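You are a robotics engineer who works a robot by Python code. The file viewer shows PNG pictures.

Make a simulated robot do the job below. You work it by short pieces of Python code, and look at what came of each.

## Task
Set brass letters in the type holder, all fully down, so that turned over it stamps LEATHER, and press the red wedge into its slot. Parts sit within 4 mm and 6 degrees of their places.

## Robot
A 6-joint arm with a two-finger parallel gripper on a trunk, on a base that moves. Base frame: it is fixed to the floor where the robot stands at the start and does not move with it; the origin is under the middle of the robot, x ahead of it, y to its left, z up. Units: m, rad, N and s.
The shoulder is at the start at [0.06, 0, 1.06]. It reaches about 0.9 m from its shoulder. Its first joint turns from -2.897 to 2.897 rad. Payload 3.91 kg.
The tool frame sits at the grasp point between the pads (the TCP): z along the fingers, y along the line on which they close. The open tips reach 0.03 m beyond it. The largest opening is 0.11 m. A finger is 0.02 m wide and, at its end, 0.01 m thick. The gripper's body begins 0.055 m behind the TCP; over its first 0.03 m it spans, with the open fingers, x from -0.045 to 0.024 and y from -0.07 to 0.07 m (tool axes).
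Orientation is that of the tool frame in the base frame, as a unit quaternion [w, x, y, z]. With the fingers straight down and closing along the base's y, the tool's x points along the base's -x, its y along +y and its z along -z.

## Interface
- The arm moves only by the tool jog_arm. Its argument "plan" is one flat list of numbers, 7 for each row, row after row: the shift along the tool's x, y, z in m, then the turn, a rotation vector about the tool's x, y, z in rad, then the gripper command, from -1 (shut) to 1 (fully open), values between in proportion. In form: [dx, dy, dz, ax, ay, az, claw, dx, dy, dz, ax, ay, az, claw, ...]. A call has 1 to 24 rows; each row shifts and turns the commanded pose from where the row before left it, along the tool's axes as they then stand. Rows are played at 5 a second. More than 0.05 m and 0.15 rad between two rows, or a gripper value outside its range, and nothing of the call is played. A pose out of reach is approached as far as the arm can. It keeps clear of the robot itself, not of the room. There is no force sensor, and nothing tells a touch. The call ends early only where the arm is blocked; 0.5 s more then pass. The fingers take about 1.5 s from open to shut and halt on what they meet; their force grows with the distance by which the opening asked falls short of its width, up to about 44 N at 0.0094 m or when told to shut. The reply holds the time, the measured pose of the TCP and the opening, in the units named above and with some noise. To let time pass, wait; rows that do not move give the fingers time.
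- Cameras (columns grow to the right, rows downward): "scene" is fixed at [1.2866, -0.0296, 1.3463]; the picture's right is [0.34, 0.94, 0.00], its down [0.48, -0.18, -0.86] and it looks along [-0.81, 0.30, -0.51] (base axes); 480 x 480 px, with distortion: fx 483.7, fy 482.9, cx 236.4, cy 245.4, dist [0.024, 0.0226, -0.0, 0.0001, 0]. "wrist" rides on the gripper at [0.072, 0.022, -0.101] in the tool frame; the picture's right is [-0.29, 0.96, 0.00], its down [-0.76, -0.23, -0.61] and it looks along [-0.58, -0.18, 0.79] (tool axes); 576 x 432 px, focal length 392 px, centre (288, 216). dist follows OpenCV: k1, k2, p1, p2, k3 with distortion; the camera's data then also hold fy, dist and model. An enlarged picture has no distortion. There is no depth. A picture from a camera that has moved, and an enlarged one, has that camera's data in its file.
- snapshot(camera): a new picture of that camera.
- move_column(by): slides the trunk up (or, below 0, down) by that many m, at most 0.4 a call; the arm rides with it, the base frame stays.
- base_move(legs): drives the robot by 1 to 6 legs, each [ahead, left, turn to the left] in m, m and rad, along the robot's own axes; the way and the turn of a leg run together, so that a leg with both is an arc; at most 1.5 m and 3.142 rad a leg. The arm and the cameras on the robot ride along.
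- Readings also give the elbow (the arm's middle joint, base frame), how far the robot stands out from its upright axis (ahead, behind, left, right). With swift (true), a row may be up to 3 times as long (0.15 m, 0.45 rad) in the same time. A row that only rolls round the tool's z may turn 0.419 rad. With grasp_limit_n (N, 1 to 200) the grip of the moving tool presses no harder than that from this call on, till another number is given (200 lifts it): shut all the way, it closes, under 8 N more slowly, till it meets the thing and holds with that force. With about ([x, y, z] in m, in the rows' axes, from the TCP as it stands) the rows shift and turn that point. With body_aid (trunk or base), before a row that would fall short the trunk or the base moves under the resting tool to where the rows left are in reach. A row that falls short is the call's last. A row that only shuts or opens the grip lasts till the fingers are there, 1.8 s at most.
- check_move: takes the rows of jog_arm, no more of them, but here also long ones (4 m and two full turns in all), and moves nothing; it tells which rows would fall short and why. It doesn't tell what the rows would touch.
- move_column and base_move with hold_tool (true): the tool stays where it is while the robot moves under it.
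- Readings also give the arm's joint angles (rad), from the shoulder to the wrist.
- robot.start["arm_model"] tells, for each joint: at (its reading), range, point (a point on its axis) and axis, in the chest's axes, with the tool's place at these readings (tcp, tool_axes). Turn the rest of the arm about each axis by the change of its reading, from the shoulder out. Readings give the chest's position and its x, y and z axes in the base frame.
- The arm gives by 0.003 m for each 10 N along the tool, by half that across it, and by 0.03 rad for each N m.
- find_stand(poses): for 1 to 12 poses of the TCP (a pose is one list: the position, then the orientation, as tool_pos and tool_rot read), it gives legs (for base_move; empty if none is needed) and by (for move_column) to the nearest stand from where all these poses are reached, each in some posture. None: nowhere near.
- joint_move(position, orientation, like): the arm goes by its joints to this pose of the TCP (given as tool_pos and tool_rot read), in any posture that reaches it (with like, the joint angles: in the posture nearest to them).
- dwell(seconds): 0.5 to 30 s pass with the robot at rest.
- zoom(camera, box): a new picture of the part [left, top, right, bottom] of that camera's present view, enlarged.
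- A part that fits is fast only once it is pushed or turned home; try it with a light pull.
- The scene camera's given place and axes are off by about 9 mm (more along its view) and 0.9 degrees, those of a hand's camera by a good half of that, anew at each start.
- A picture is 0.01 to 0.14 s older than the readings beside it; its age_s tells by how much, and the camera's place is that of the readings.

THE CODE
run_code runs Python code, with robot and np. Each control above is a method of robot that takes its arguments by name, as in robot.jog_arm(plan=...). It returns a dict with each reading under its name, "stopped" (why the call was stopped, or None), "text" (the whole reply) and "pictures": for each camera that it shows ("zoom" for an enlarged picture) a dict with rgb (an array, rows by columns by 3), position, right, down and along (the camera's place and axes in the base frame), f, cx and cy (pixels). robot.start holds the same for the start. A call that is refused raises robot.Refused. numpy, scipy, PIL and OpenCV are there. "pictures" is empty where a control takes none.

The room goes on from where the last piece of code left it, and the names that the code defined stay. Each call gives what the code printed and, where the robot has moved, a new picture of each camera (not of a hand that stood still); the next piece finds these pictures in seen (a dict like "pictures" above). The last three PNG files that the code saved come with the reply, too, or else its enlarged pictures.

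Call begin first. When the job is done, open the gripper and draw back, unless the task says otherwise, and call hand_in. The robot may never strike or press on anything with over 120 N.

Request:
begin()

```text
The code runs in /workdir/runs/start0.
t: 0.0
tool_pos: [0.4077, -0.0011, 1.1291]
tool_rot: [0.0, 0.0, 1.0, 0.0]
opening: 0.1099
joint angles: [0.005, 0.143, 0.0, 1.607, 0.0, 1.391, -0.007]
elbow: [0.0816, 0.0009, 1.4272]
trunk travel left (down, up): [-0.5, 0.09]
robot x, y, heading: [-0.0003, -0.0018, 0.001]
stands out: [0.453, 0.296, 0.296, 0.296]
chest position: [-0.0001, -0.0001, 1.0597]
chest axes: [[1.0, 0.0, -0.0003], [0.0, 1.0, -0.0005], [0.0003, 0.0005, 1.0]]
at 0 s; pictures: scene, wrist
```

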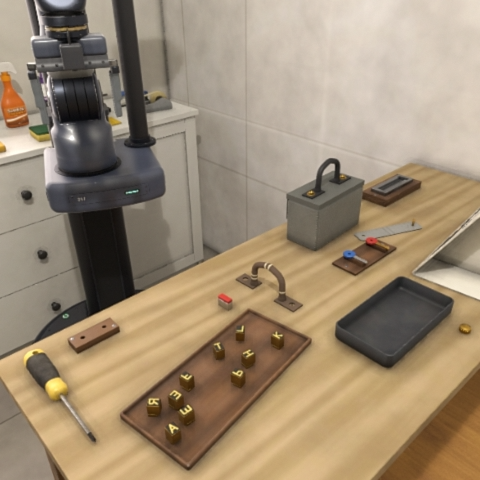

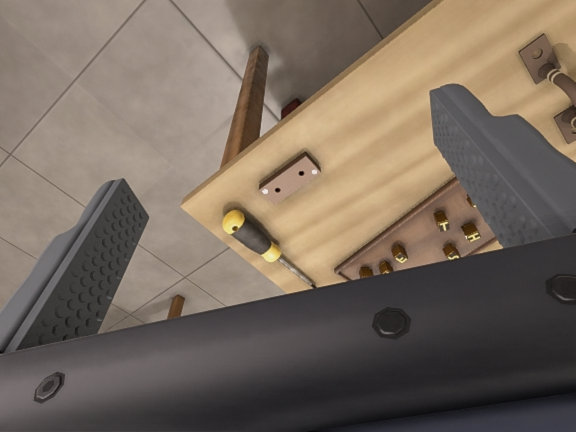

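```python
print(robot.start.keys())
print(robot.start['arm_model'])
for k,v in robot.start['pictures'].items():
    print(k,{a:b for a,b in v.items() if a!='rgb'})
from PIL import Image
import cv2
def save(name,p):
    Image.fromarray(p['rgb'] if isinstance(p,dict) else p).save(name)
r=robot.zoom(camera='scene',box=[110,290,320,480]); save('a.png',r['pictures']['zoom'])
print({a:b for a,b in r['pictures']['zoom'].items() if a!='rgb'}, r['pictures']['zoom']['rgb'].shape)
r=robot.zoom(camera='scene',box=[200,230,320,350]); save('b.png',r['pictures']['zoom'])
r=robot.zoom(camera='scene',box=[320,150,440,280]); save('c.png',r['pictures']['zoom'])
```

```text
dict_keys(['stopped', 'text', 't', 'tool_pos', 'tool_rot', 'opening', 'joint angles', 'elbow', 'trunk travel left (down, up)', 'robot x, y, heading', 'stands out', 'chest position', 'chest axes', 'pictures', 'arm_model'])
{'at': [0.00593, 0.14294, 0.0, 1.60762, 0.0, 1.39103, -0.00646], 'range': [[-2.86234, 2.86234], [-1.46608, 2.05949], [0.0, 0.0], [0.03491, 2.6529], [-2.86234, 2.86234], [-2.00713, 2.00713], [-3.00197, 3.00197]], 'point': [[0.0597, -0.0004, -0.1655], [0.0597, -0.0005, 0.0002], [0.0752, -0.0006, 0.1083], [0.0817, -0.0008, 0.3647], [0.1822, -0.0014, 0.316], [0.407, -0.0027, 0.2753], [0.407, -0.0027, 0.2053]], 'axis': [[0.0003, 0.0005, -1.0], [0.006, 1.0, 0.0005], [0.0, 0.0, 0.0], [0.006, 1.0, 0.0005], [0.9839, -0.0058, -0.1784], [0.006, 1.0, 0.0005], [0.0004, 0.0005, -1.0]], 'slides': [False, False, False, False, False, False, False], 'tcp': [0.4071, -0.0026, 0.0703], 'tool_axes': [[-1.0, -0.0004, -0.0004], [-0.0004, 1.0, 0.0005], [0.0004, 0.0005, -1.0]]}
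scene {'position': array([ 1.2866, -0.0296,  1.3463]), 'right': array([0.344, 0.939, 0.   ]), 'down': array([ 0.4804, -0.176 , -0.8592]), 'along': array([-0.8068,  0.2956, -0.5116]), 'f': 483.7, 'cx': 236.4, 'cy': 245.4, 'fy': 482.9, 'dist': array([ 0.024 ,  0.0226, -0.    ,  0.0001,  0.    ]), 'model': 'radial', 'age_s': 0.078}
wrist {'position': array([0.3356, 0.0202, 1.231 ]), 'right': array([ 2.903e-01,  9.569e-01, -1.000e-04]), 'down': array([ 0.7593, -0.2303,  0.6087]), 'along': array([ 0.5824, -0.1768, -0.7934]), 'f': 392.3, 'cx': 288.0, 'cy': 216.0, 'age_s': 0.046}
{'position': array([ 1.2866, -0.0296,  1.3463]), 'right': array([0.344, 0.939, 0.   ]), 'down': array([ 0.4804, -0.176 , -0.8592]), 'along': array([-0.8068,  0.2956, -0.5116]), 'f': 1107.0, 'cx': 288.7, 'cy': -78.2, 'age_s': 0.078} (480, 480, 3)
at 0 s; pictures: a.png, b.png, c.png
```

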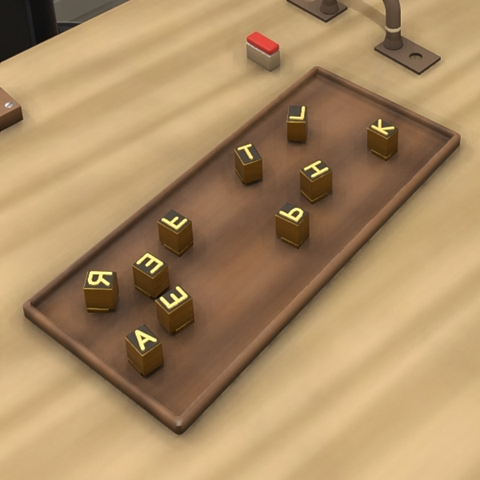

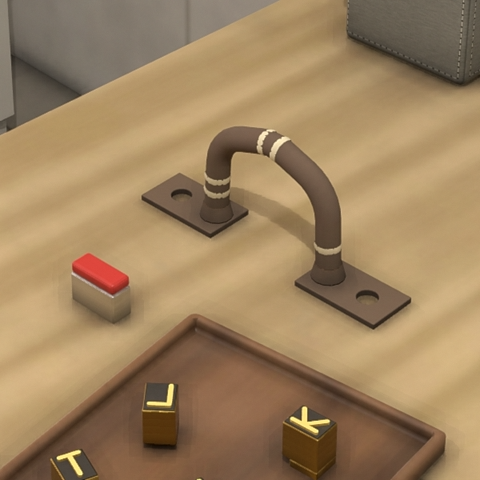

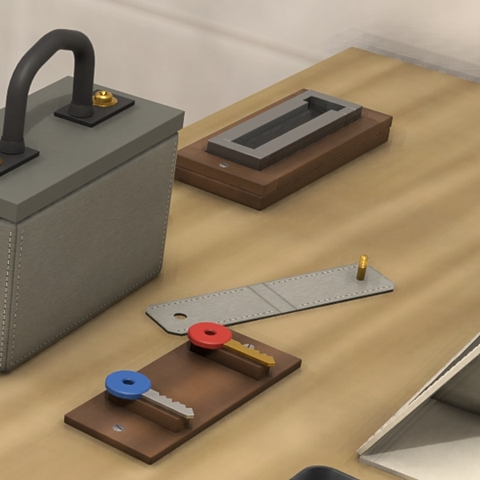

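```python
r=robot.zoom(camera='scene',box=[355,160,430,220]); save('a.png',r['pictures']['zoom'])
r=robot.zoom(camera='scene',box=[135,360,215,450]); save('b.png',r['pictures']['zoom'])
r=robot.zoom(camera='scene',box=[205,315,295,395]); save('c.png',r['pictures']['zoom'])
def ray(p,u,v):
    fy=p.get('fy',p['f'])
    x=(u-p['cx'])/p['f']; y=(v-p['cy'])/fy
    if 'dist' in p:
        K=np.array([[p['f'],0,p['cx']],[0,fy,p['cy']],[0,0,1]])
        x,y=cv2.undistortPoints(np.array([[[u,v]]],float),K,np.array(p['dist']))[0,0]
    d=np.array(p['along'])+x*np.array(p['right'])+y*np.array(p['down'])
    return np.array(p['position']),d/np.linalg.norm(d)
def onz(p,u,v,z):
    o,d=ray(p,u,v); return o+d*(z-o[2])/d[2]
def tri(obs):
    A=np.zeros((3,3));b=np.zeros(3);R=[]
    for p,u,v in obs:
        o,d=ray(p,u,v);M=np.eye(3)-np.outer(d,d);A+=M;b+=M@o;R.append((o,M))
    X=np.linalg.solve(A,b)
    return X,[np.linalg.norm(M@(X-o)) for o,M in R]
def proj(p,X):
    d=np.array(X)-p['position'];z=d@p['along']
    return np.array([p['cx']+p['f']*(d@p['right'])/z,p['cy']+p.get('fy',p['f'])*(d@p['down'])/z])
S=robot.start['pictures']['scene'];W=robot.start['pictures']['wrist']
print(tri([(S,94,441),(W,315,287)]))
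print(tri([(S,122,415),(W,335,270)]))
print(tri([(S,219,346),(W,443,225)]))
print(tri([(S,244,280),(W,537,52)]))
```

```text
(array([ 0.81761133, -0.07062053,  0.78541478]), [np.float64(0.008570654834821804), np.float64(0.008570654834821846)])
(array([ 0.78853885, -0.02958899,  0.78585131]), [np.float64(0.009065096735295243), np.float64(0.009065096735295226)])
(array([0.72705961, 0.13650344, 0.80691283]), [np.float64(0.009389239603799714), np.float64(0.009389239603799747)])
(array([0.53124707, 0.25658463, 0.77832723]), [np.float64(0.007868753477601324), np.float64(0.007868753477601275)])
at 0 s; pictures: a.png, b.png, c.png
```

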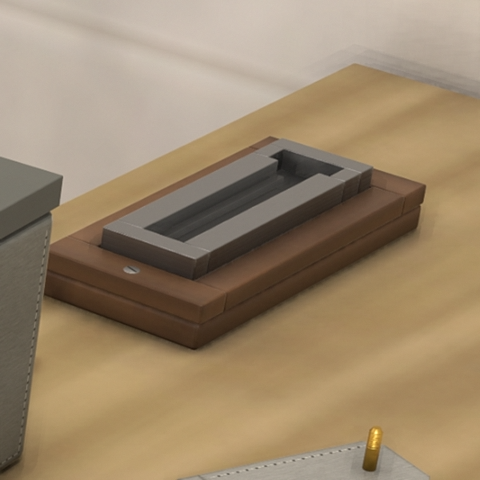

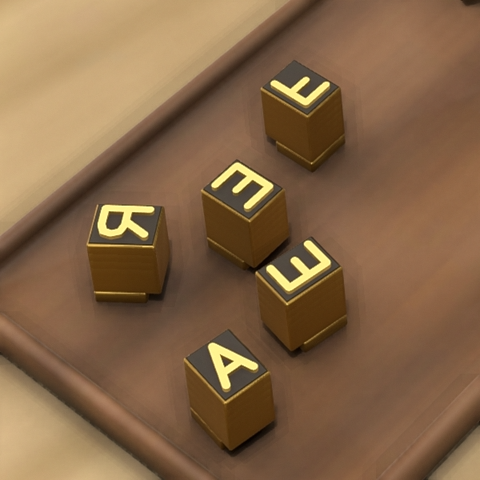

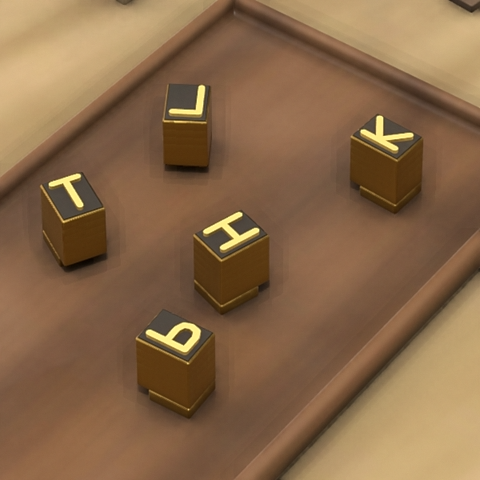

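```python
zt=0.775
for n,(u,v,z) in dict(holder=(392,184,zt+.03),hl=(374,196,zt+.03),hr=(410,178,zt+.03),wedge=(225,299,zt+.02),L=(240,329,zt+.03),K=(277,336,zt+.03),A=(173,428,zt+.03),R=(154,403,zt+.03),c1=(0,360,zt),c2=(411,163,zt),edge=(200,262,zt),far1=(375,480,zt),far2=(480,365,zt),case1=(316,251,zt),case2=(360,225,zt),case3=(288,239,zt),casetop=(316,208,zt+.09),handle=(270,266,zt+.05)).items():
    print(n,onz(S,u,v,z).round(3))
r=robot.zoom(camera='scene',box=[0,0,240,240]); save('a.png',r['pictures']['zoom'])
r=robot.zoom(camera='scene',box=[240,100,480,340]); save('b.png',r['pictures']['zoom'])
r=robot.zoom(camera='scene',box=[0,200,240,440]); save('c.png',r['pictures']['zoom'])
```

```text
holder [0.269 0.802 0.805]
hl [0.318 0.711 0.805]
hr [0.251 0.875 0.805]
wedge [0.595 0.201 0.795]
L [0.695 0.194 0.805]
K [0.733 0.245 0.805]
A [0.852 0.04  0.805]
R [0.801 0.024 0.805]
c1 [ 0.598 -0.19   0.775]
c2 [0.092 1.006 0.775]
edge [0.425 0.202 0.775]
far1 [0.991 0.265 0.775]
far2 [0.877 0.54  0.775]
case1 [0.471 0.461 0.775]
case2 [0.398 0.622 0.775]
case3 [0.4   0.425 0.775]
casetop [0.435 0.472 0.865]
handle [0.562 0.306 0.825]
at 0 s; pictures: a.png, b.png, c.png
```

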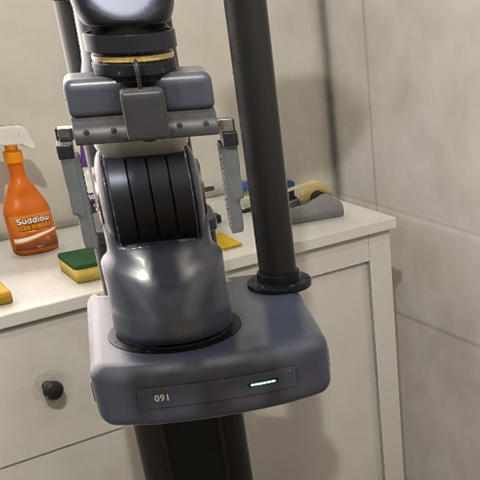

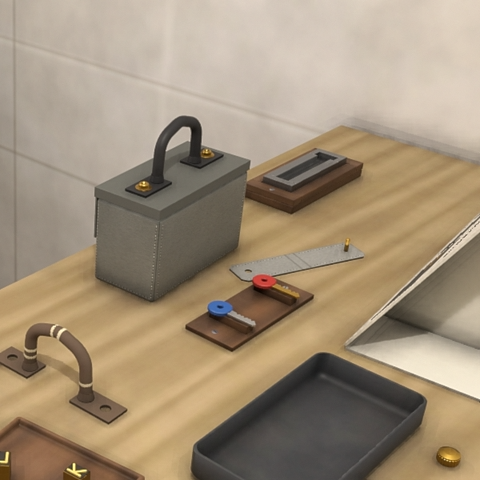

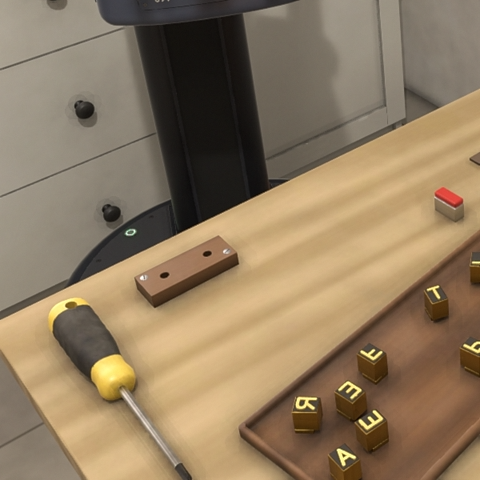

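```python
import time
from scipy.spatial.transform import Rotation as Rot
def q2R(q): return Rot.from_quat([q[1],q[2],q[3],q[0]]).as_matrix()
def R2q(R):
    x,y,z,w=Rot.from_matrix(R).as_quat(); return [float(w),float(x),float(y),float(z)]
def Rz(a): return Rot.from_euler('z',a).as_matrix()
R0=np.diag([-1.,1,-1])
def Rdown(deg): return Rz(np.radians(deg))@R0
for n,(p,u,v,z) in dict(dress=(S,203,262,0),wall=(S,215,255,0),leg=(W,258,48,0),red=(W,291,100,0),corner=(W,181,206,zt),e2=(W,437,0,zt),leg2=(W,178,296,0)).items():
    print(n,onz(p,u,v,z).round(3))
P=lambda x,y,z,a:[x,y,z]+R2q(Rdown(a))
for poses in [[P(.85,.04,.81,23),P(.26,.85,.82,23)],[P(.85,.04,.81,23)],[P(.26,.85,.82,23),P(.3,.75,.82,23)],[P(.85,.04,.81,23),P(.29,.8,.82,23)],[P(.8,.02,.81,23),P(.29,.8,.82,23)]]:
    print(robot.find_stand(poses=poses)['text'])
```

```text
dress [-0.739  0.529  0.   ]
wall [-0.782  0.608  0.   ]
leg [ 0.61  -0.157  0.   ]
red [ 0.791 -0.108  0.   ]
corner [ 0.608 -0.223  0.775]
e2 [0.447 0.147 0.775]
leg2 [ 1.542 -0.885  0.   ]
legs: [[0.225, 0.225, 0.0], [0.0, 0.0, 0.262]]
by: 0.0
legs: [[0.3, 0.0, 0.0]]
by: 0.0
legs: [[0.15, 0.3, 0.0]]
by: 0.0
legs: [[0.225, 0.225, 0.0], [0.0, 0.0, 0.262]]
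by: 0.0
legs: [[0.225, 0.225, 0.0], [0.0, 0.0, 0.262]]
by: 0.0
at 0 s; pictures: scene, wrist
```

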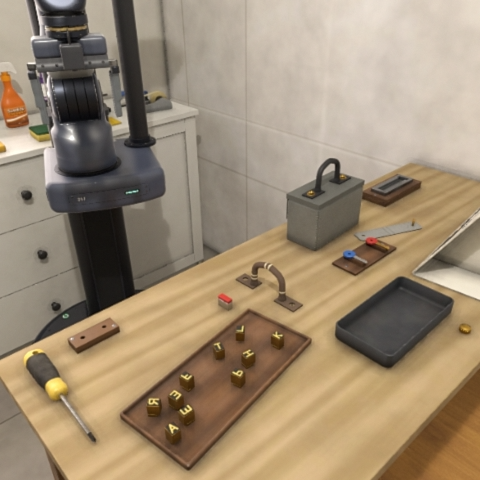

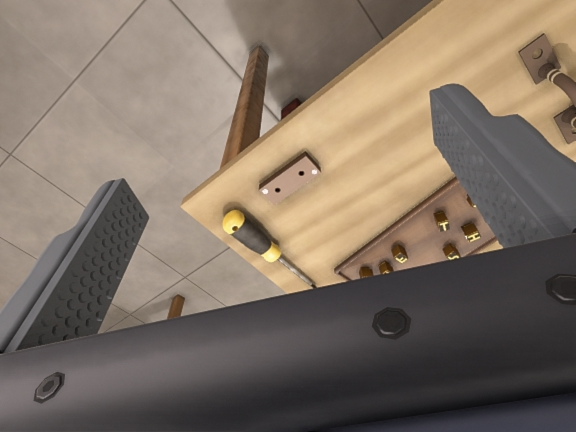

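```python
for (u,v) in [(52,212),(163,197),(46,187),(162,172),(95,212),(107,300),(135,290)]:
    o,d=ray(S,u,v)
    print((u,v),[ (o+d*(x-o[0])/d[0]).round(3) for x in (0.0,0.1,0.15,0.2)])
print(proj(S,[0.0597,0,0.894]),proj(S,[0.0597,0,1.06]),proj(S,[0.4077,0,1.129]))
```

```text
(52, 212) [array([ 0.   , -0.094,  0.747]), array([ 0.1  , -0.089,  0.793]), array([ 0.15 , -0.087,  0.816]), array([ 0.2  , -0.084,  0.84 ])]
(163, 197) [array([0.   , 0.213, 0.743]), array([0.1  , 0.194, 0.79 ]), array([0.15 , 0.184, 0.813]), array([0.2  , 0.175, 0.837])]
(46, 187) [array([ 0.   , -0.095,  0.821]), array([ 0.1  , -0.09 ,  0.862]), array([ 0.15 , -0.088,  0.882]), array([ 0.2  , -0.085,  0.903])]
(162, 172) [array([0.   , 0.216, 0.82 ]), array([0.1  , 0.197, 0.861]), array([0.15 , 0.187, 0.882]), array([0.2  , 0.178, 0.902])]
(95, 212) [array([0.   , 0.017, 0.727]), array([0.1  , 0.013, 0.776]), array([0.15 , 0.011, 0.8  ]), array([0.2  , 0.01 , 0.824])]
(107, 300) [array([0.   , 0.009, 0.419]), array([0.1  , 0.006, 0.491]), array([0.15 , 0.004, 0.527]), array([0.2  , 0.003, 0.563])]
(135, 290) [array([0.   , 0.098, 0.435]), array([0.1  , 0.088, 0.506]), array([0.15 , 0.083, 0.542]), array([0.2  , 0.078, 0.577])]
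[ 81.35794809 164.52617236] [69.85919163 98.37997776] [ 76.21210633 105.17604837]
at 0 s; pictures: none, as the robot has not moved
```

```python
last={}
def upd(r):
    global last
    last=r
    if r.get('stopped'): print('STOPPED:',r['stopped'])
    return r
def pose(r=None):
    r=r or last
    return np.array(r['tool_pos']),q2R(r['tool_rot'])
r=upd(robot.base_move(legs=[[0.223,-0.014,0],[0,0,0.40]]))
print(r['text'])
r=robot.snapshot(camera='wrist');print(r['text'], r.keys())
```

```text
t: 2.9
tool_pos: [0.6023, 0.1446, 1.1299]
tool_rot: [0.0, -0.2, 0.98, -0.002]
opening: 0.1099
joint angles: [0.005, 0.143, 0.0, 1.607, -0.002, 1.391, -0.005]
elbow: [0.3024, 0.0186, 1.4279]
trunk travel left (down, up): [-0.5, 0.09]
robot x, y, heading: [0.2272, -0.0141, 0.4]
stands out: [0.453, 0.296, 0.296, 0.296]
chest position: [0.2257, -0.0131, 1.0601]
chest axes: [[0.9206, 0.3906, -0.0003], [-0.3906, 0.9206, -0.0004], [0.0001, 0.0005, 1.0]]
taken dict_keys(['stopped', 'text', 'taken', 'pictures'])
at 3 s; pictures: scene, wrist
```

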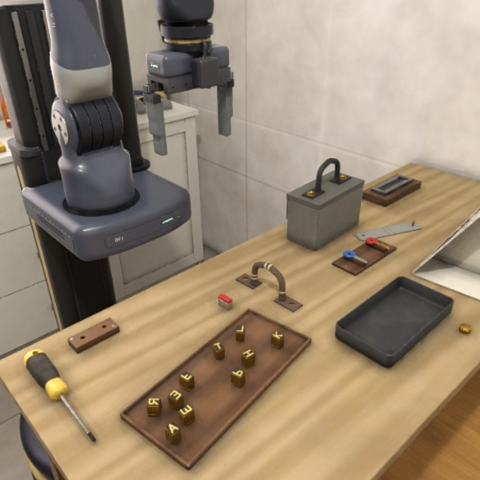

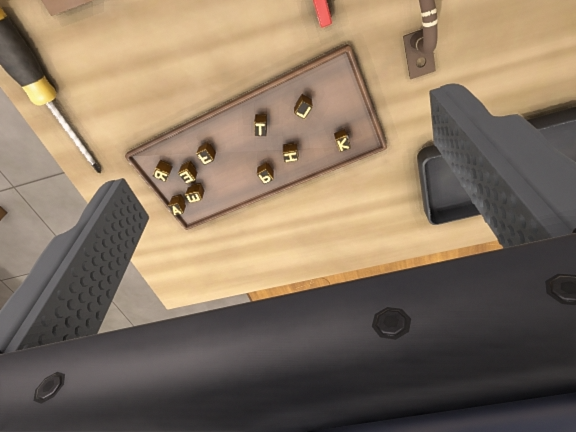

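```python
Ps=[];Qs=[]
for i in range(8):
    r=upd(robot.dwell(seconds=0.5)); Ps.append(r['tool_pos']);Qs.append(r['tool_rot'])
print(np.array(Ps),np.array(Qs))
for i in range(4):
    p=robot.snapshot(camera='wrist')['pictures']['wrist']; print(p['position'],p['right'],p['down'],p['along'])
grip=1.0
def rows_to(p0,Ra,p1,Rb,g,step=0.045,astep=0.14):
    rv=Rot.from_matrix(Ra.T@Rb).as_rotvec()
    n=int(max(1,np.ceil(np.linalg.norm(p1-p0)/step),np.ceil(np.linalg.norm(rv)/astep)))
    rows=[];Rc=Ra.copy();dR=Rot.from_rotvec(rv/n).as_matrix()
    for i in range(n):
        rows.append(list(Rc.T@(p1-p0)/n)+list(rv/n)+[g]);Rc=Rc@dR
    return rows
def flat(rows): return [float(x) for r in rows for x in r]
p0,Ra=pose()
rows=rows_to(p0,Ra,np.array([0.70,0.10,0.95]),Rdown(23),1.0)
print(robot.check_move(plan=flat(rows))['text'])
r=upd(robot.jog_arm(plan=flat(rows)));print(r['text'], r['pictures'].keys())
```

```text
[[0.6025 0.1442 1.1299]
 [0.6025 0.1442 1.1299]
 [0.6025 0.1442 1.1299]
 [0.6025 0.1442 1.1299]
 [0.6025 0.1442 1.1299]
 [0.6025 0.1442 1.1299]
 [0.6025 0.1442 1.1299]
 [0.6025 0.1442 1.1299]] [[ 0.    -0.2    0.98  -0.001]
 [ 0.    -0.2    0.98  -0.001]
 [ 0.    -0.2    0.98  -0.002]
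 [ 0.    -0.2    0.98  -0.001]
 [ 0.    -0.2    0.98  -0.002]
 [ 0.    -0.2    0.98  -0.001]
 [ 0.    -0.2    0.98  -0.002]
 [ 0.    -0.2    0.98  -0.001]]
[0.5276 0.1367 1.2304] [-1.057e-01  9.944e-01  1.000e-04] [0.789  0.0838 0.6087] [ 0.6052  0.0645 -0.7934]
[0.5276 0.1367 1.2304] [-1.057e-01  9.944e-01  1.000e-04] [0.789  0.0838 0.6087] [ 0.6052  0.0645 -0.7934]
[0.5276 0.1367 1.2304] [-1.057e-01  9.944e-01  1.000e-04] [0.789  0.0838 0.6087] [ 0.6052  0.0645 -0.7934]
[0.5276 0.1367 1.2304] [-1.057e-01  9.944e-01  1.000e-04] [0.789  0.0838 0.6087] [ 0.6052  0.0645 -0.7934]
every row is in reach
t: 8.6
tool_pos: [0.7002, 0.0997, 0.948]
tool_rot: [-0.001, -0.2, 0.98, -0.001]
opening: 0.1099
joint angles: [0.192, 0.588, 0.0, 1.627, 0.0, 0.927, -0.192]
elbow: [0.457, 0.0462, 1.3804]
joints allow a turn about the tool's z of: [3.142, -2.793]
trunk travel left (down, up): [-0.5, 0.09]
robot x, y, heading: [0.2272, -0.0141, 0.399]
stands out: [0.532, 0.296, 0.296, 0.296]
chest position: [0.2261, -0.0131, 1.0601]
chest axes: [[0.921, 0.3897, -0.0007], [-0.3897, 0.921, -0.0003], [0.0005, 0.0005, 1.0]] dict_keys([])
at 9 s; pictures: scene, wrist
```

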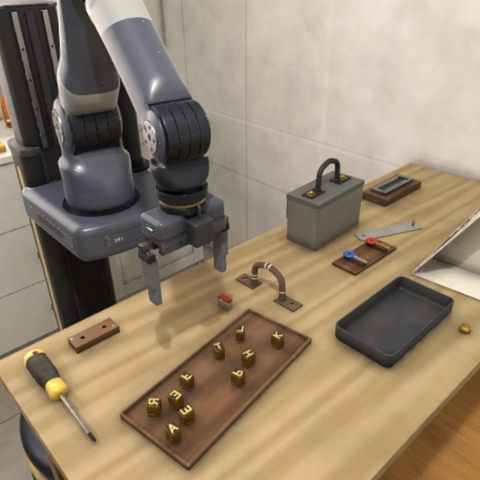

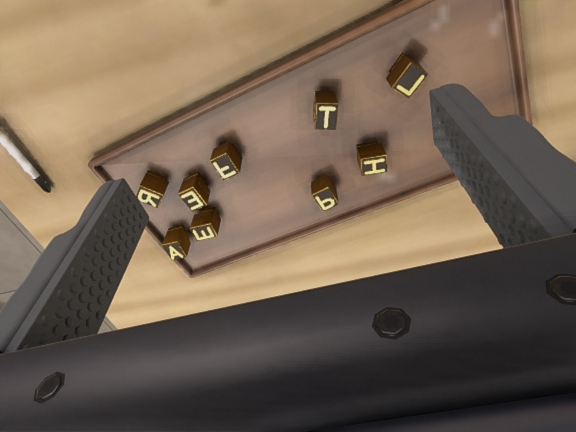

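```python
def info(p): return {a:b for a,b in p.items() if a!='rgb'}
r=robot.zoom(camera='wrist',box=[120,130,264,274]); p=r['pictures']['zoom'];print(r['text'],info(p),p['rgb'].shape);save('a.png',p)
r=robot.zoom(camera='wrist',box=[288,50,448,210]); p=r['pictures']['zoom'];print(info(p),p['rgb'].shape);save('b.png',p)
r=robot.zoom(camera='wrist',box=[0,0,192,144]); p=r['pictures']['zoom'];print(info(p),p['rgb'].shape)
print(info(seen['wrist']))
```

```text
3.00 times; it has an f, cx and cy of its own {'position': array([0.6249, 0.0908, 1.0493]), 'right': array([-0.1061,  0.9944, -0.0014]), 'down': array([0.7908, 0.0852, 0.6061]), 'along': array([ 0.6028,  0.0632, -0.7953]), 'f': 1176.9, 'cx': 576.0, 'cy': 258.0, 'age_s': 0.037} (432, 576, 3)
{'position': array([0.6249, 0.0908, 1.0493]), 'right': array([-0.1061,  0.9944, -0.0014]), 'down': array([0.7908, 0.0852, 0.6061]), 'along': array([ 0.6028,  0.0632, -0.7953]), 'f': 1059.2, 'cx': 72.0, 'cy': 448.2, 'age_s': 0.037} (432, 576, 3)
{'position': array([0.6249, 0.0908, 1.0493]), 'right': array([-0.1061,  0.9944, -0.0014]), 'down': array([0.7908, 0.0852, 0.6061]), 'along': array([ 0.6028,  0.0632, -0.7953]), 'f': 1176.9, 'cx': 864.0, 'cy': 648.0, 'age_s': 0.037} (432, 576, 3)
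{'position': array([0.6249, 0.0908, 1.0493]), 'right': array([-0.1061,  0.9944, -0.0014]), 'down': array([0.7908, 0.0852, 0.6061]), 'along': array([ 0.6028,  0.0632, -0.7953]), 'f': 392.3, 'cx': 288.0, 'cy': 216.0, 'age_s': 0.037}
at 9 s; pictures: a.png, b.png
```

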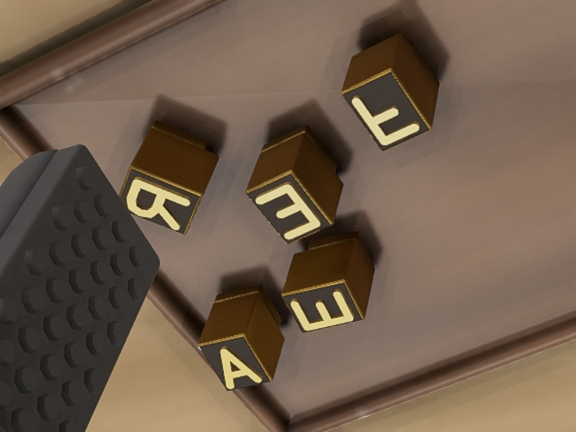

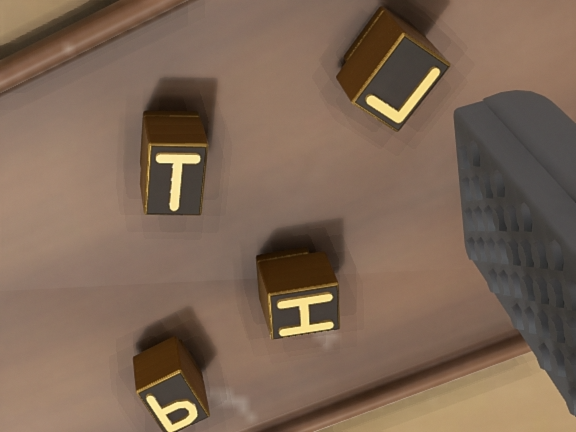

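```python
import pickle
def hires(k=3):
    w,h=576//k,432//k
    out=np.zeros((432*k,576*k,3),np.uint8)
    for i in range(k):
        for j in range(k):
            p=robot.zoom(camera='wrist',box=[j*w,i*h,(j+1)*w,(i+1)*h])['pictures']['zoom']
            out[i*432:(i+1)*432,j*576:(j+1)*576]=p['rgb']
            if i==0 and j==0: q=dict(p)
    q['rgb']=out
    return q
def goto(p1,Rb,g=None,step=0.045,astep=0.14,check=True,**kw):
    global grip
    if g is not None: grip=g
    p0,Ra=pose()
    rows=rows_to(p0,Ra,np.array(p1,float),Rb,grip,step,astep)
    for i in range(0,len(rows),24):
        if check:
            t=robot.check_move(plan=flat(rows[i:i+24]))['text']
            if 'every row is in reach' not in t:
                raise RuntimeError(t)
        r=upd(robot.jog_arm(plan=flat(rows[i:i+24]),**kw))
        if r.get('stopped'): raise RuntimeError(r['text'])
    return r
views=[]
def view(k=3,lst=None):
    upd(robot.dwell(seconds=0.5))
    p=hires(k);p['tool']=pose();p['q']=last['joint angles']
    if lst is not None: lst.append(p)
    return p
t0=time.time()
p=view(3,views);print(time.time()-t0,info(p))
C=np.array([0.775,0.13,0.80])
def lookpose(C,yaw,dist,tilt=0,off=(0,0)):
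    # tool pose s.t. camera's axis (offset in picture) hits C ; tilt>0 turns the camera toward vertical
    R=Rdown(yaw)@Rot.from_euler('y',np.radians(tilt)).as_matrix()
    cam=np.array([0.072,0.022,-0.101]);al=np.array([-0.5824,-0.1768,0.7934]);dn=np.array([-0.7593,-0.2303,-0.6087]);rt=np.array([-0.2903,0.9569,0])
    d=al+off[0]*rt+off[1]*dn;d/=np.linalg.norm(d)
    return C-R@(cam+d*dist),R
for a in [(23,.28,0),(23,.28,30),(80,.28,0),(-40,.28,0),(130,.28,0),(-90,.28,0)]:
    pp,R=lookpose(C,*a,off=(0,-0.15));print(a,pp.round(3),(R@np.array([-0.5824,-0.1768,0.7934])).round(2))
```

```text
6.930072069168091 {'position': array([0.6238, 0.0915, 1.0485]), 'right': array([-0.1079,  0.9942, -0.0023]), 'down': array([0.7894, 0.0871, 0.6076]), 'along': array([ 0.6043,  0.0637, -0.7943]), 'f': 1176.9, 'cx': 864.0, 'cy': 648.0, 'age_s': 0.048, 'tool': (array([0.6992, 0.0991, 0.9475]), array([[-0.92003015, -0.39184448, -0.00155937],
       [-0.39184048,  0.92003015, -0.00235905],
       [ 0.00235905, -0.00155937, -0.999996  ]])), 'q': [0.188, 0.588, 0.0, 1.628, 0.0, 0.923, -0.188]}
(23, 0.28, 0) [0.715 0.123 0.944] [ 0.61  0.06 -0.79]
(23, 0.28, 30) [0.788 0.155 0.954] [ 0.17 -0.12 -0.98]
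(80, 0.28, 0) [0.748 0.076 0.944] [ 0.28  0.54 -0.79]
(-40, 0.28, 0) [0.742 0.18  0.944] [ 0.33 -0.51 -0.79]
(130, 0.28, 0) [0.799 0.075 0.944] [-0.24  0.56 -0.79]
(-90, 0.28, 0) [0.792 0.188 0.944] [-0.18 -0.58 -0.79]
at 9 s; pictures: scene, wrist, 045_zoom.png, 046_zoom.png, 047_zoom.png
```

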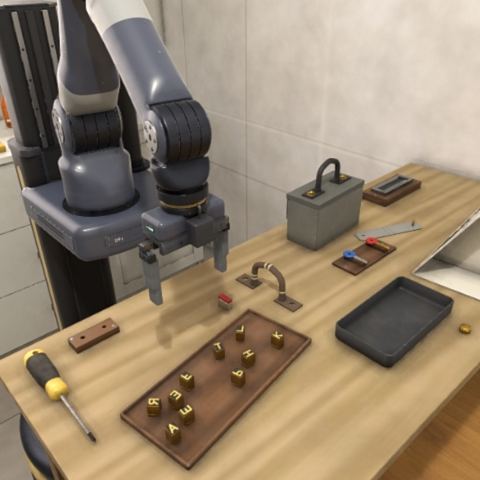

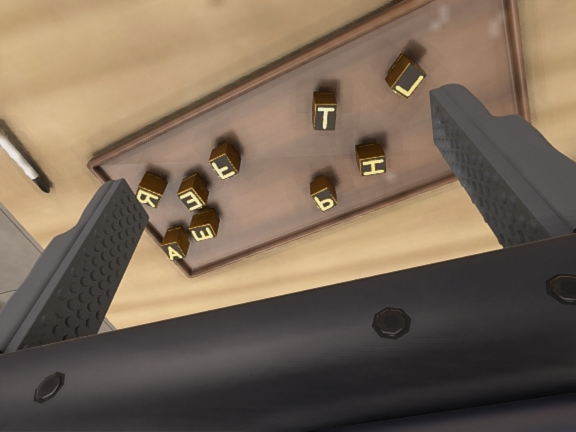

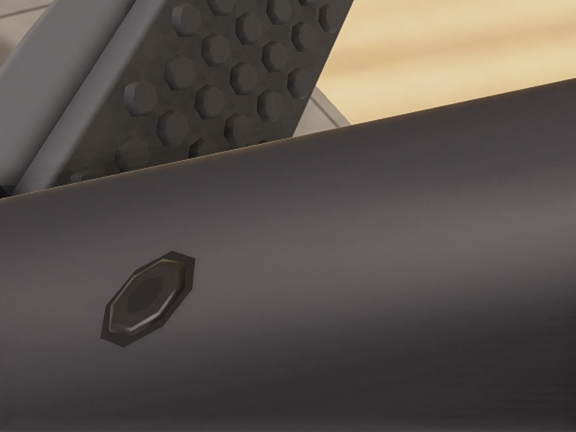

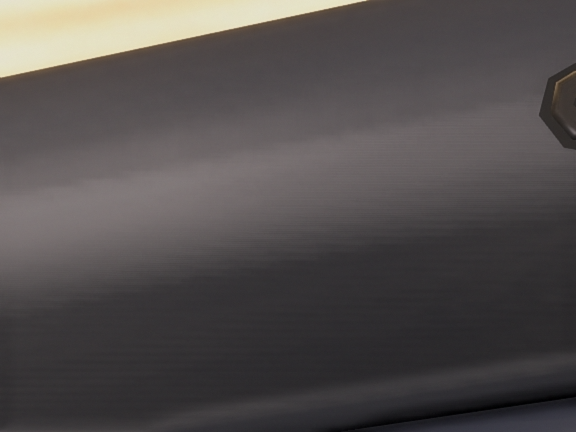

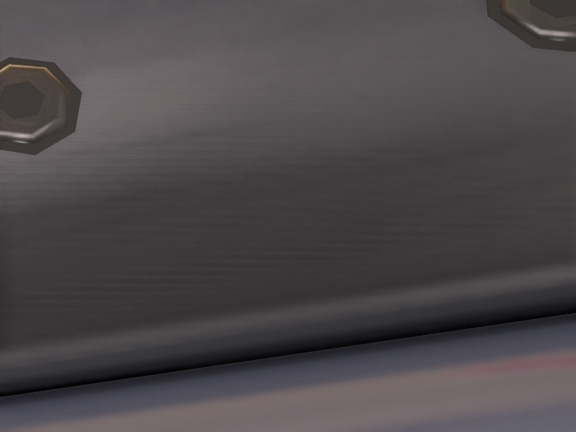

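```python
def hires(k=3):
    w,h=576//k,432//k
    out=np.zeros((432*k,576*k,3),np.uint8)
    for i in range(k):
        if i*h>=288: break
        for j in range(k):
            p=robot.zoom(camera='wrist',box=[j*w,i*h,(j+1)*w,(i+1)*h])['pictures']['zoom']
            out[i*432:(i+1)*432,j*576:(j+1)*576]=p['rgb']
            if i==0 and j==0: q=dict(p)
    q['rgb']=out
    return q
for a in [(23,.28,30),(80,.27,0),(130,.27,0),(170,.27,0),(80,.33,15),(-40,.27,0),(-90,.27,0),(-130,.27,0),(-30,.32,15)]:
    pp,R=lookpose(C,*a,off=(0,-0.15))
    try:
        goto(pp,R)
    except RuntimeError as e:
        print(a,e);continue
    p=view(3,views);print(a,(p['tool'][0]-pp).round(4),p['q'])
ims=[cv2.resize(v['rgb'][:864],(576,288),interpolation=cv2.INTER_AREA) for v in views]
while len(ims)%2: ims.append(ims[0]*0)
save('a.png',np.vstack([np.hstack(ims[i:i+2]) for i in range(0,len(ims),2)]))
```

```text
(23, 0.28, 30) [ 0.0017 -0.0026  0.0011] [0.108, 1.11, 0.0, 0.719, -0.051, 1.831, -0.108]
(80, 0.27, 0) [-0.0013  0.002   0.0008] [0.244, 0.7, 0.0, 1.475, -0.002, 0.96, -1.236]
(130, 0.27, 0) [0.0008 0.0016 0.0003] [0.265, 0.81, 0.0, 1.276, 0.002, 1.061, -2.136]
(170, 0.27, 0) [ 0.0003 -0.0017 -0.0003] [0.229, 0.881, 0.0, 1.141, 0.003, 1.121, -2.798]
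(80, 0.33, 15) [-0.0003  0.0011  0.0014] [0.094, 0.661, 0.0, 1.325, -0.244, 1.281, -1.011]
(-40, 0.27, 0) [-0.0016 -0.0004  0.0001] [0.058, 0.745, 0.0, 1.4, 0.005, 0.995, 1.044]
(-90, 0.27, 0) [ 0.002   0.0003 -0.0015] [0.073, 0.855, 0.0, 1.194, -0.002, 1.096, 1.901]
(-130, 0.27, 0) [-0.0004 -0.0003  0.0004] [0.131, 0.899, 0.0, 1.107, 0.005, 1.133, 2.532]
(-30, 0.32, 15) [0.0007 0.0002 0.001 ] [0.162, 0.787, 0.0, 1.141, 0.182, 1.405, 0.716]
at 33 s; pictures: scene, wrist, a.png
```

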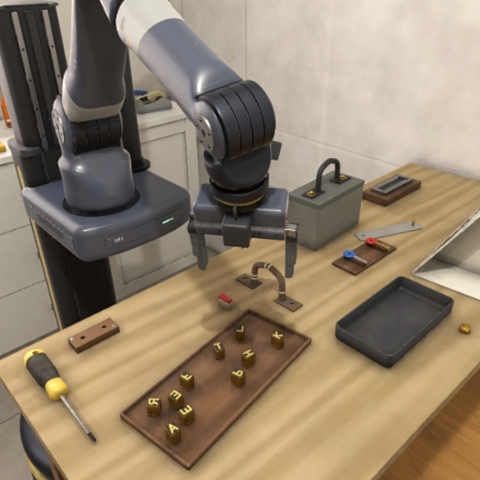

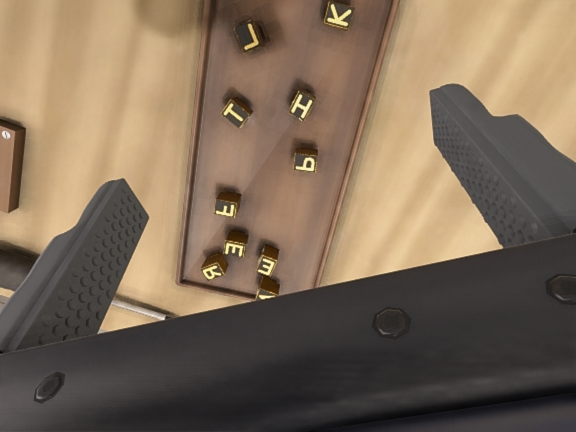

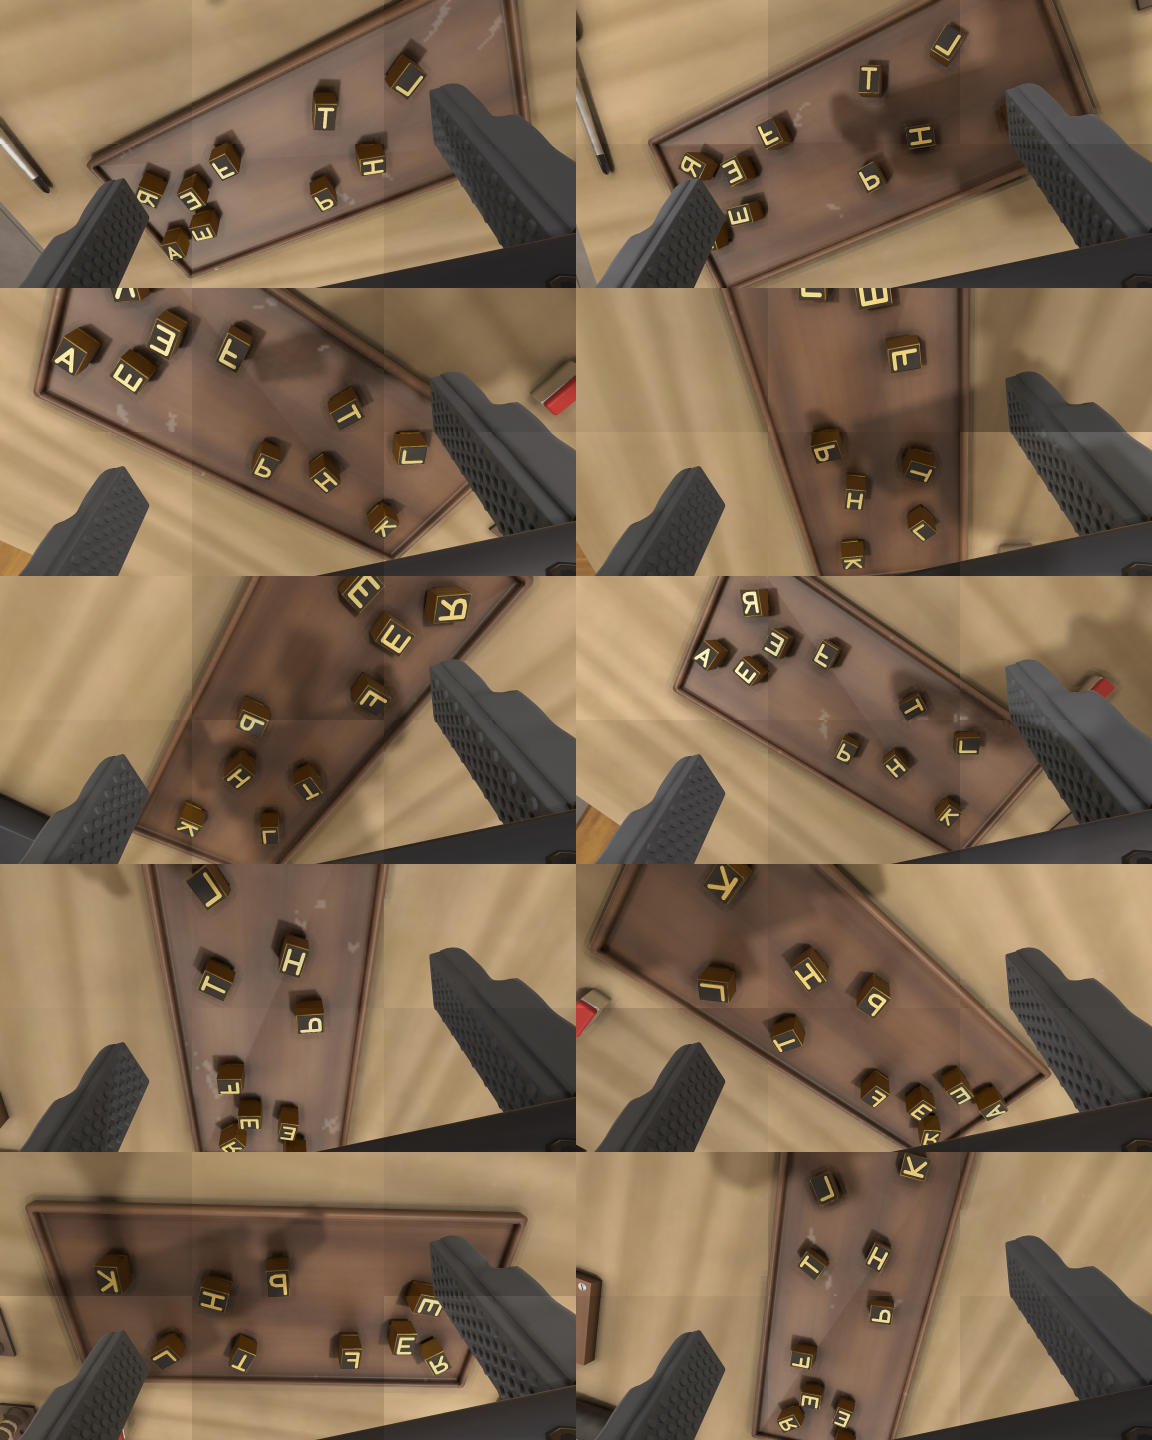

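```python
from scipy.optimize import least_squares
from scipy import ndimage as ndi
obs0=[dict(L=(408,84),T=(326,117),H=(373,166),P=(324,200),F=(224,170),E1=(190,199),E2=(202,233),A=(175,253)),
dict(L=(373,45),T=(293,80),H=(344,136),P=(294,179),F=(192,135),E1=(157,171),E2=(163,215),R=(115,167)),
dict(A=(68,72),E2=(128,90),E1=(164,53),F=(231,66),T=(349,125),P=(264,179),H=(325,192),L=(412,168),K=(385,239)),
dict(F=(328,70),P=(248,164),T=(344,184),H=(279,211),L=(348,242),K=(276,274)),
dict(R=(453,33),E1=(396,61),F=(374,125),P=(252,146),H=(238,200),T=(310,214),K=(188,251),L=(269,259)),
dict(R=(175,26),E1=(198,68),A=(129,81),E2=(169,96),F=(248,80),T=(338,131),P=(269,176),H=(320,191),L=(393,170),K=(373,240)),
dict(L=(211,27),T=(214,121),H=(294,97),P=(311,160),F=(229,223),E1=(249,258),E2=(289,268)),
dict(K=(149,20),L=(137,127),H=(233,111),P=(299,139),T=(211,177),F=(302,233),E1=(346,247),E2=(384,230)),
dict(K=(108,128),H=(213,148),P=(278,132),L=(165,205),T=(242,209),F=(351,207),E1=(405,194),R=(438,212)),
dict(K=(339,15),L=(248,38),T=(235,112),H=(302,106),P=(305,163),F=(225,209),E1=(234,249),E2=(267,266),R=(211,272))]
names=['L','E1','A','T','H','E2','R','K','P','F']
def camR(p):
    M=np.array([p['right'],p['down'],p['along']]).T
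    U,_,Vt=np.linalg.svd(M);return U@Vt
def corr(p,h):
    Rc=camR(p);q=dict(p)
    q['position']=np.array(p['position'])+Rc@h[:3]
    Rn=Rc@Rot.from_rotvec(h[3:6]).as_matrix()
    q['right'],q['down'],q['along']=Rn.T
    return q
def fit(obs,x0=None,sc=1):
    def res(x):
        out=[]
        for v,o in zip(views,obs):
            c=corr(v,x[:6])
            for n,uv in o.items():
                i=names.index(n);out+=list(proj(c,x[6+3*i:9+3*i])-np.array(uv)*sc)
        return np.array(out)
    if x0 is None: x0=np.r_[np.zeros(6),np.tile(C,10)]
    s=least_squares(res,x0,loss='soft_l1',f_scale=2,x_scale=0.001)
    return s.x,res(s.x)
x,rs=fit(obs0,sc=3);print(x[:6],rs.std());print(dict(zip(names,x[6:].reshape(-1,3).round(4).tolist())))
def ortho(c,cen,z,half,res,ang=0):
    # top view; picture right = direction ang, picture up = ang+90deg
    hx,hy=(half,half) if np.isscalar(half) else half
    nx,ny=int(round(2*hx/res)),int(round(2*hy/res))
    a=np.radians(ang);ex=np.array([np.cos(a),np.sin(a),0]);ey=np.array([-np.sin(a),np.cos(a),0])
    I,J=np.meshgrid((np.arange(nx)+.5)*res-hx,hy-(np.arange(ny)+.5)*res)
    X=np.array([cen[0],cen[1],z])+I[...,None]*ex+J[...,None]*ey
    d=X-c['position'];zz=d@c['along']
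    u=c['cx']+c['f']*(d@c['right'])/zz-.5;v=c['cy']+c['f']*(d@c['down'])/zz-.5
    return cv2.remap(c['rgb'],u.astype(np.float32),v.astype(np.float32),cv2.INTER_LINEAR),X
LP=dict(zip(names,x[6:].reshape(-1,3)));HE=x[:6]
rowsim=[]
for v,o in zip(views,obs0):
    c=corr(v,HE)
    rowsim.append(np.hstack([ortho(c,LP[n],LP[n][2],0.015,0.00025)[0]*(n in o) for n in names]))
save('a.png',np.vstack(rowsim).astype(np.uint8))
```

```text
[ 0.00871571  0.00496664 -0.00311286  0.00828041 -0.01640306  0.03237865] 3.416795964057979
{'L': [0.7, 0.1823, 0.8091], 'E1': [0.7985, 0.0398, 0.809], 'A': [0.8566, 0.0222, 0.8066], 'T': [0.7252, 0.1333, 0.8083], 'H': [0.7602, 0.172, 0.8088], 'E2': [0.8309, 0.0473, 0.8097], 'R': [0.7985, 0.0072, 0.8089], 'K': [0.7388, 0.2339, 0.8094], 'P': [0.7924, 0.141, 0.8091], 'F': [0.7693, 0.0658, 0.8103]}
at 33 s; pictures: a.png
```

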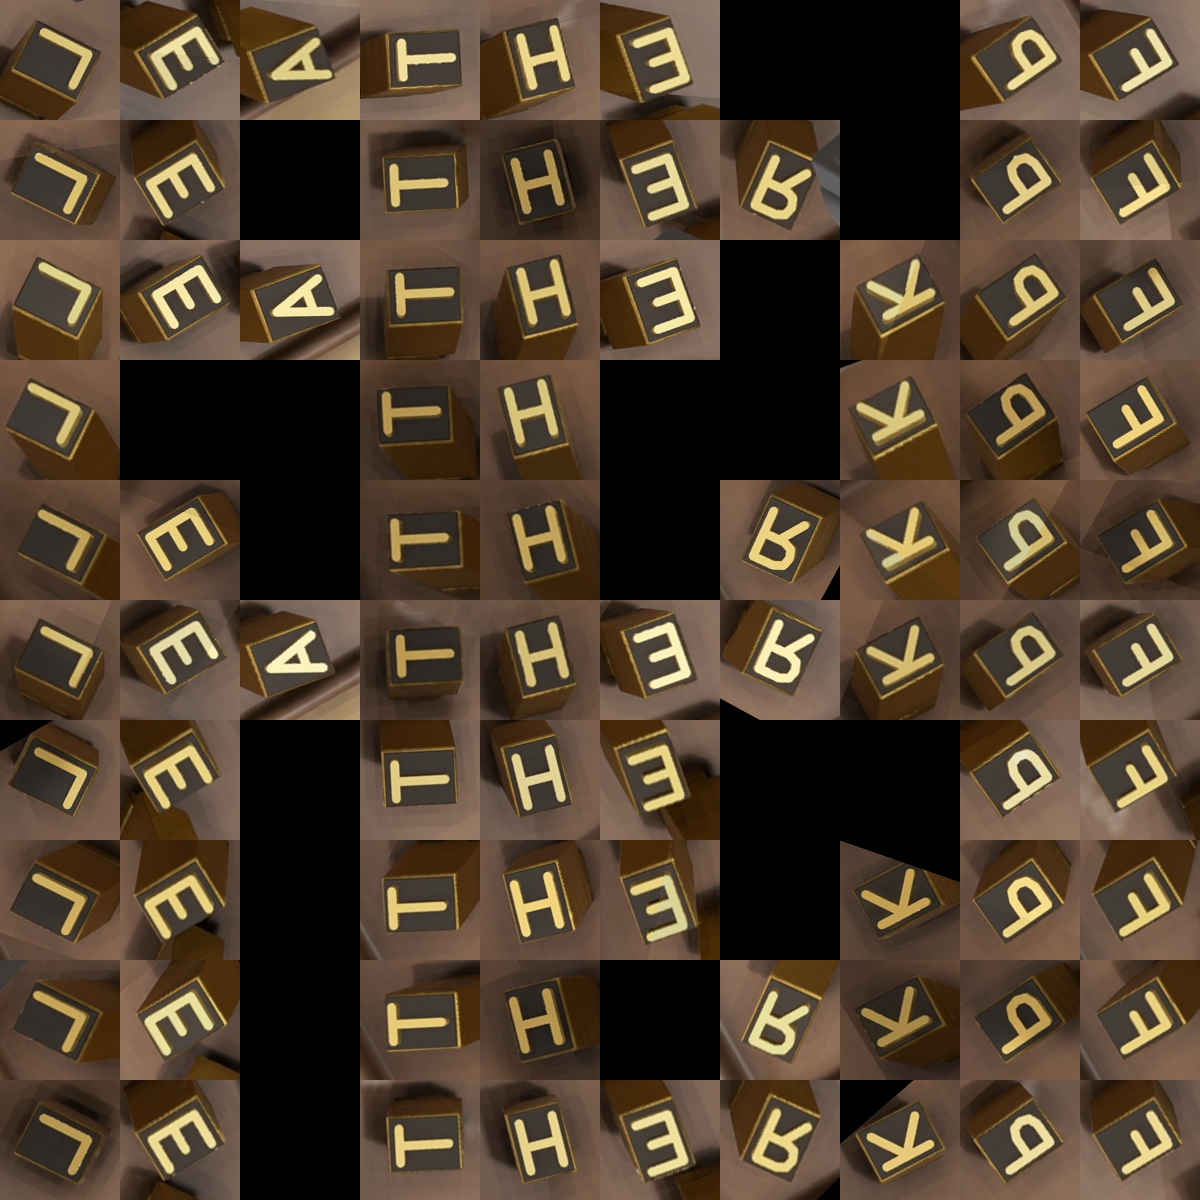

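```python
def glyph(c,P,res=0.0001,half=0.014):
    im,X=ortho(c,P,P[2],half,res)
    f=im.astype(float);s=(f[...,0]+f[...,1])/2-0.35*f[...,2]
    s=cv2.GaussianBlur(s,(0,0),1)
    n=s.shape[0];cc=s[n//4:3*n//4,n//4:3*n//4]
    hi=np.percentile(cc,88);lo=np.percentile(cc,15)
    m=s>lo+0.6*(hi-lo)
    m=ndi.binary_opening(m,np.ones((3,3)),iterations=3)
    lab,k=ndi.label(m)
    best=max(range(1,k+1),key=lambda i:(lab[n//4:3*n//4,n//4:3*n//4]==i).sum())
    m=lab==best
    return X[m].mean(0),m,im
obs1=[];rowsim=[]
for v,o in zip(views,obs0):
    c=corr(v,HE);d={};row=[]
    for n in names:
        if n in o:
            g,m,im=glyph(c,LP[n]);d[n]=proj(c,g)
            im=im.copy();im[m^ndi.binary_erosion(m,iterations=2)]=(255,0,0);row.append(cv2.resize(im,(120,120),interpolation=cv2.INTER_AREA))
        else: row.append(np.zeros((120,120,3),np.uint8))
    obs1.append(d);rowsim.append(np.hstack(row))
save('a.png',np.vstack(rowsim))
x,rs=fit(obs1,x);print(x[:6],rs.std());print(dict(zip(names,x[6:].reshape(-1,3).round(4).tolist())))
k=0
for o in obs1:
    e=rs[k:k+2*len(o)].reshape(-1,2);k+=2*len(o);print(e.mean(0).round(1),e.std(0).round(1))
```

```text
[ 0.01033599  0.0071591  -0.00251267  0.01527527 -0.02339547  0.0397586 ] 2.745736828688952
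{'L': [0.7031, 0.1835, 0.8117], 'E1': [0.7972, 0.0414, 0.8114], 'A': [0.8551, 0.0211, 0.8082], 'T': [0.7239, 0.1336, 0.8119], 'H': [0.7606, 0.1719, 0.8116], 'E2': [0.8308, 0.0475, 0.8119], 'R': [0.7968, 0.0072, 0.8114], 'K': [0.7401, 0.2332, 0.8115], 'P': [0.7941, 0.141, 0.8116], 'F': [0.7706, 0.0654, 0.8117]}
[0.5 1.3] [0.8 0.8]
[2.4 0.5] [2.  0.5]
[ 1.1 -2.1] [1.5 0.6]
[-6.2 -3.3] [1.3 2.1]
[-0.3  3.7] [0.7 2.1]
[-0.4 -2.6] [1.3 1.9]
[0.4 7. ] [0.8 0.6]
[-0.1 -1. ] [1.  0.6]
[-1.1  1.2] [1.1 0.7]
[ 0.4 -0.4] [0.3 1.8]
at 33 s; pictures: a.png
```

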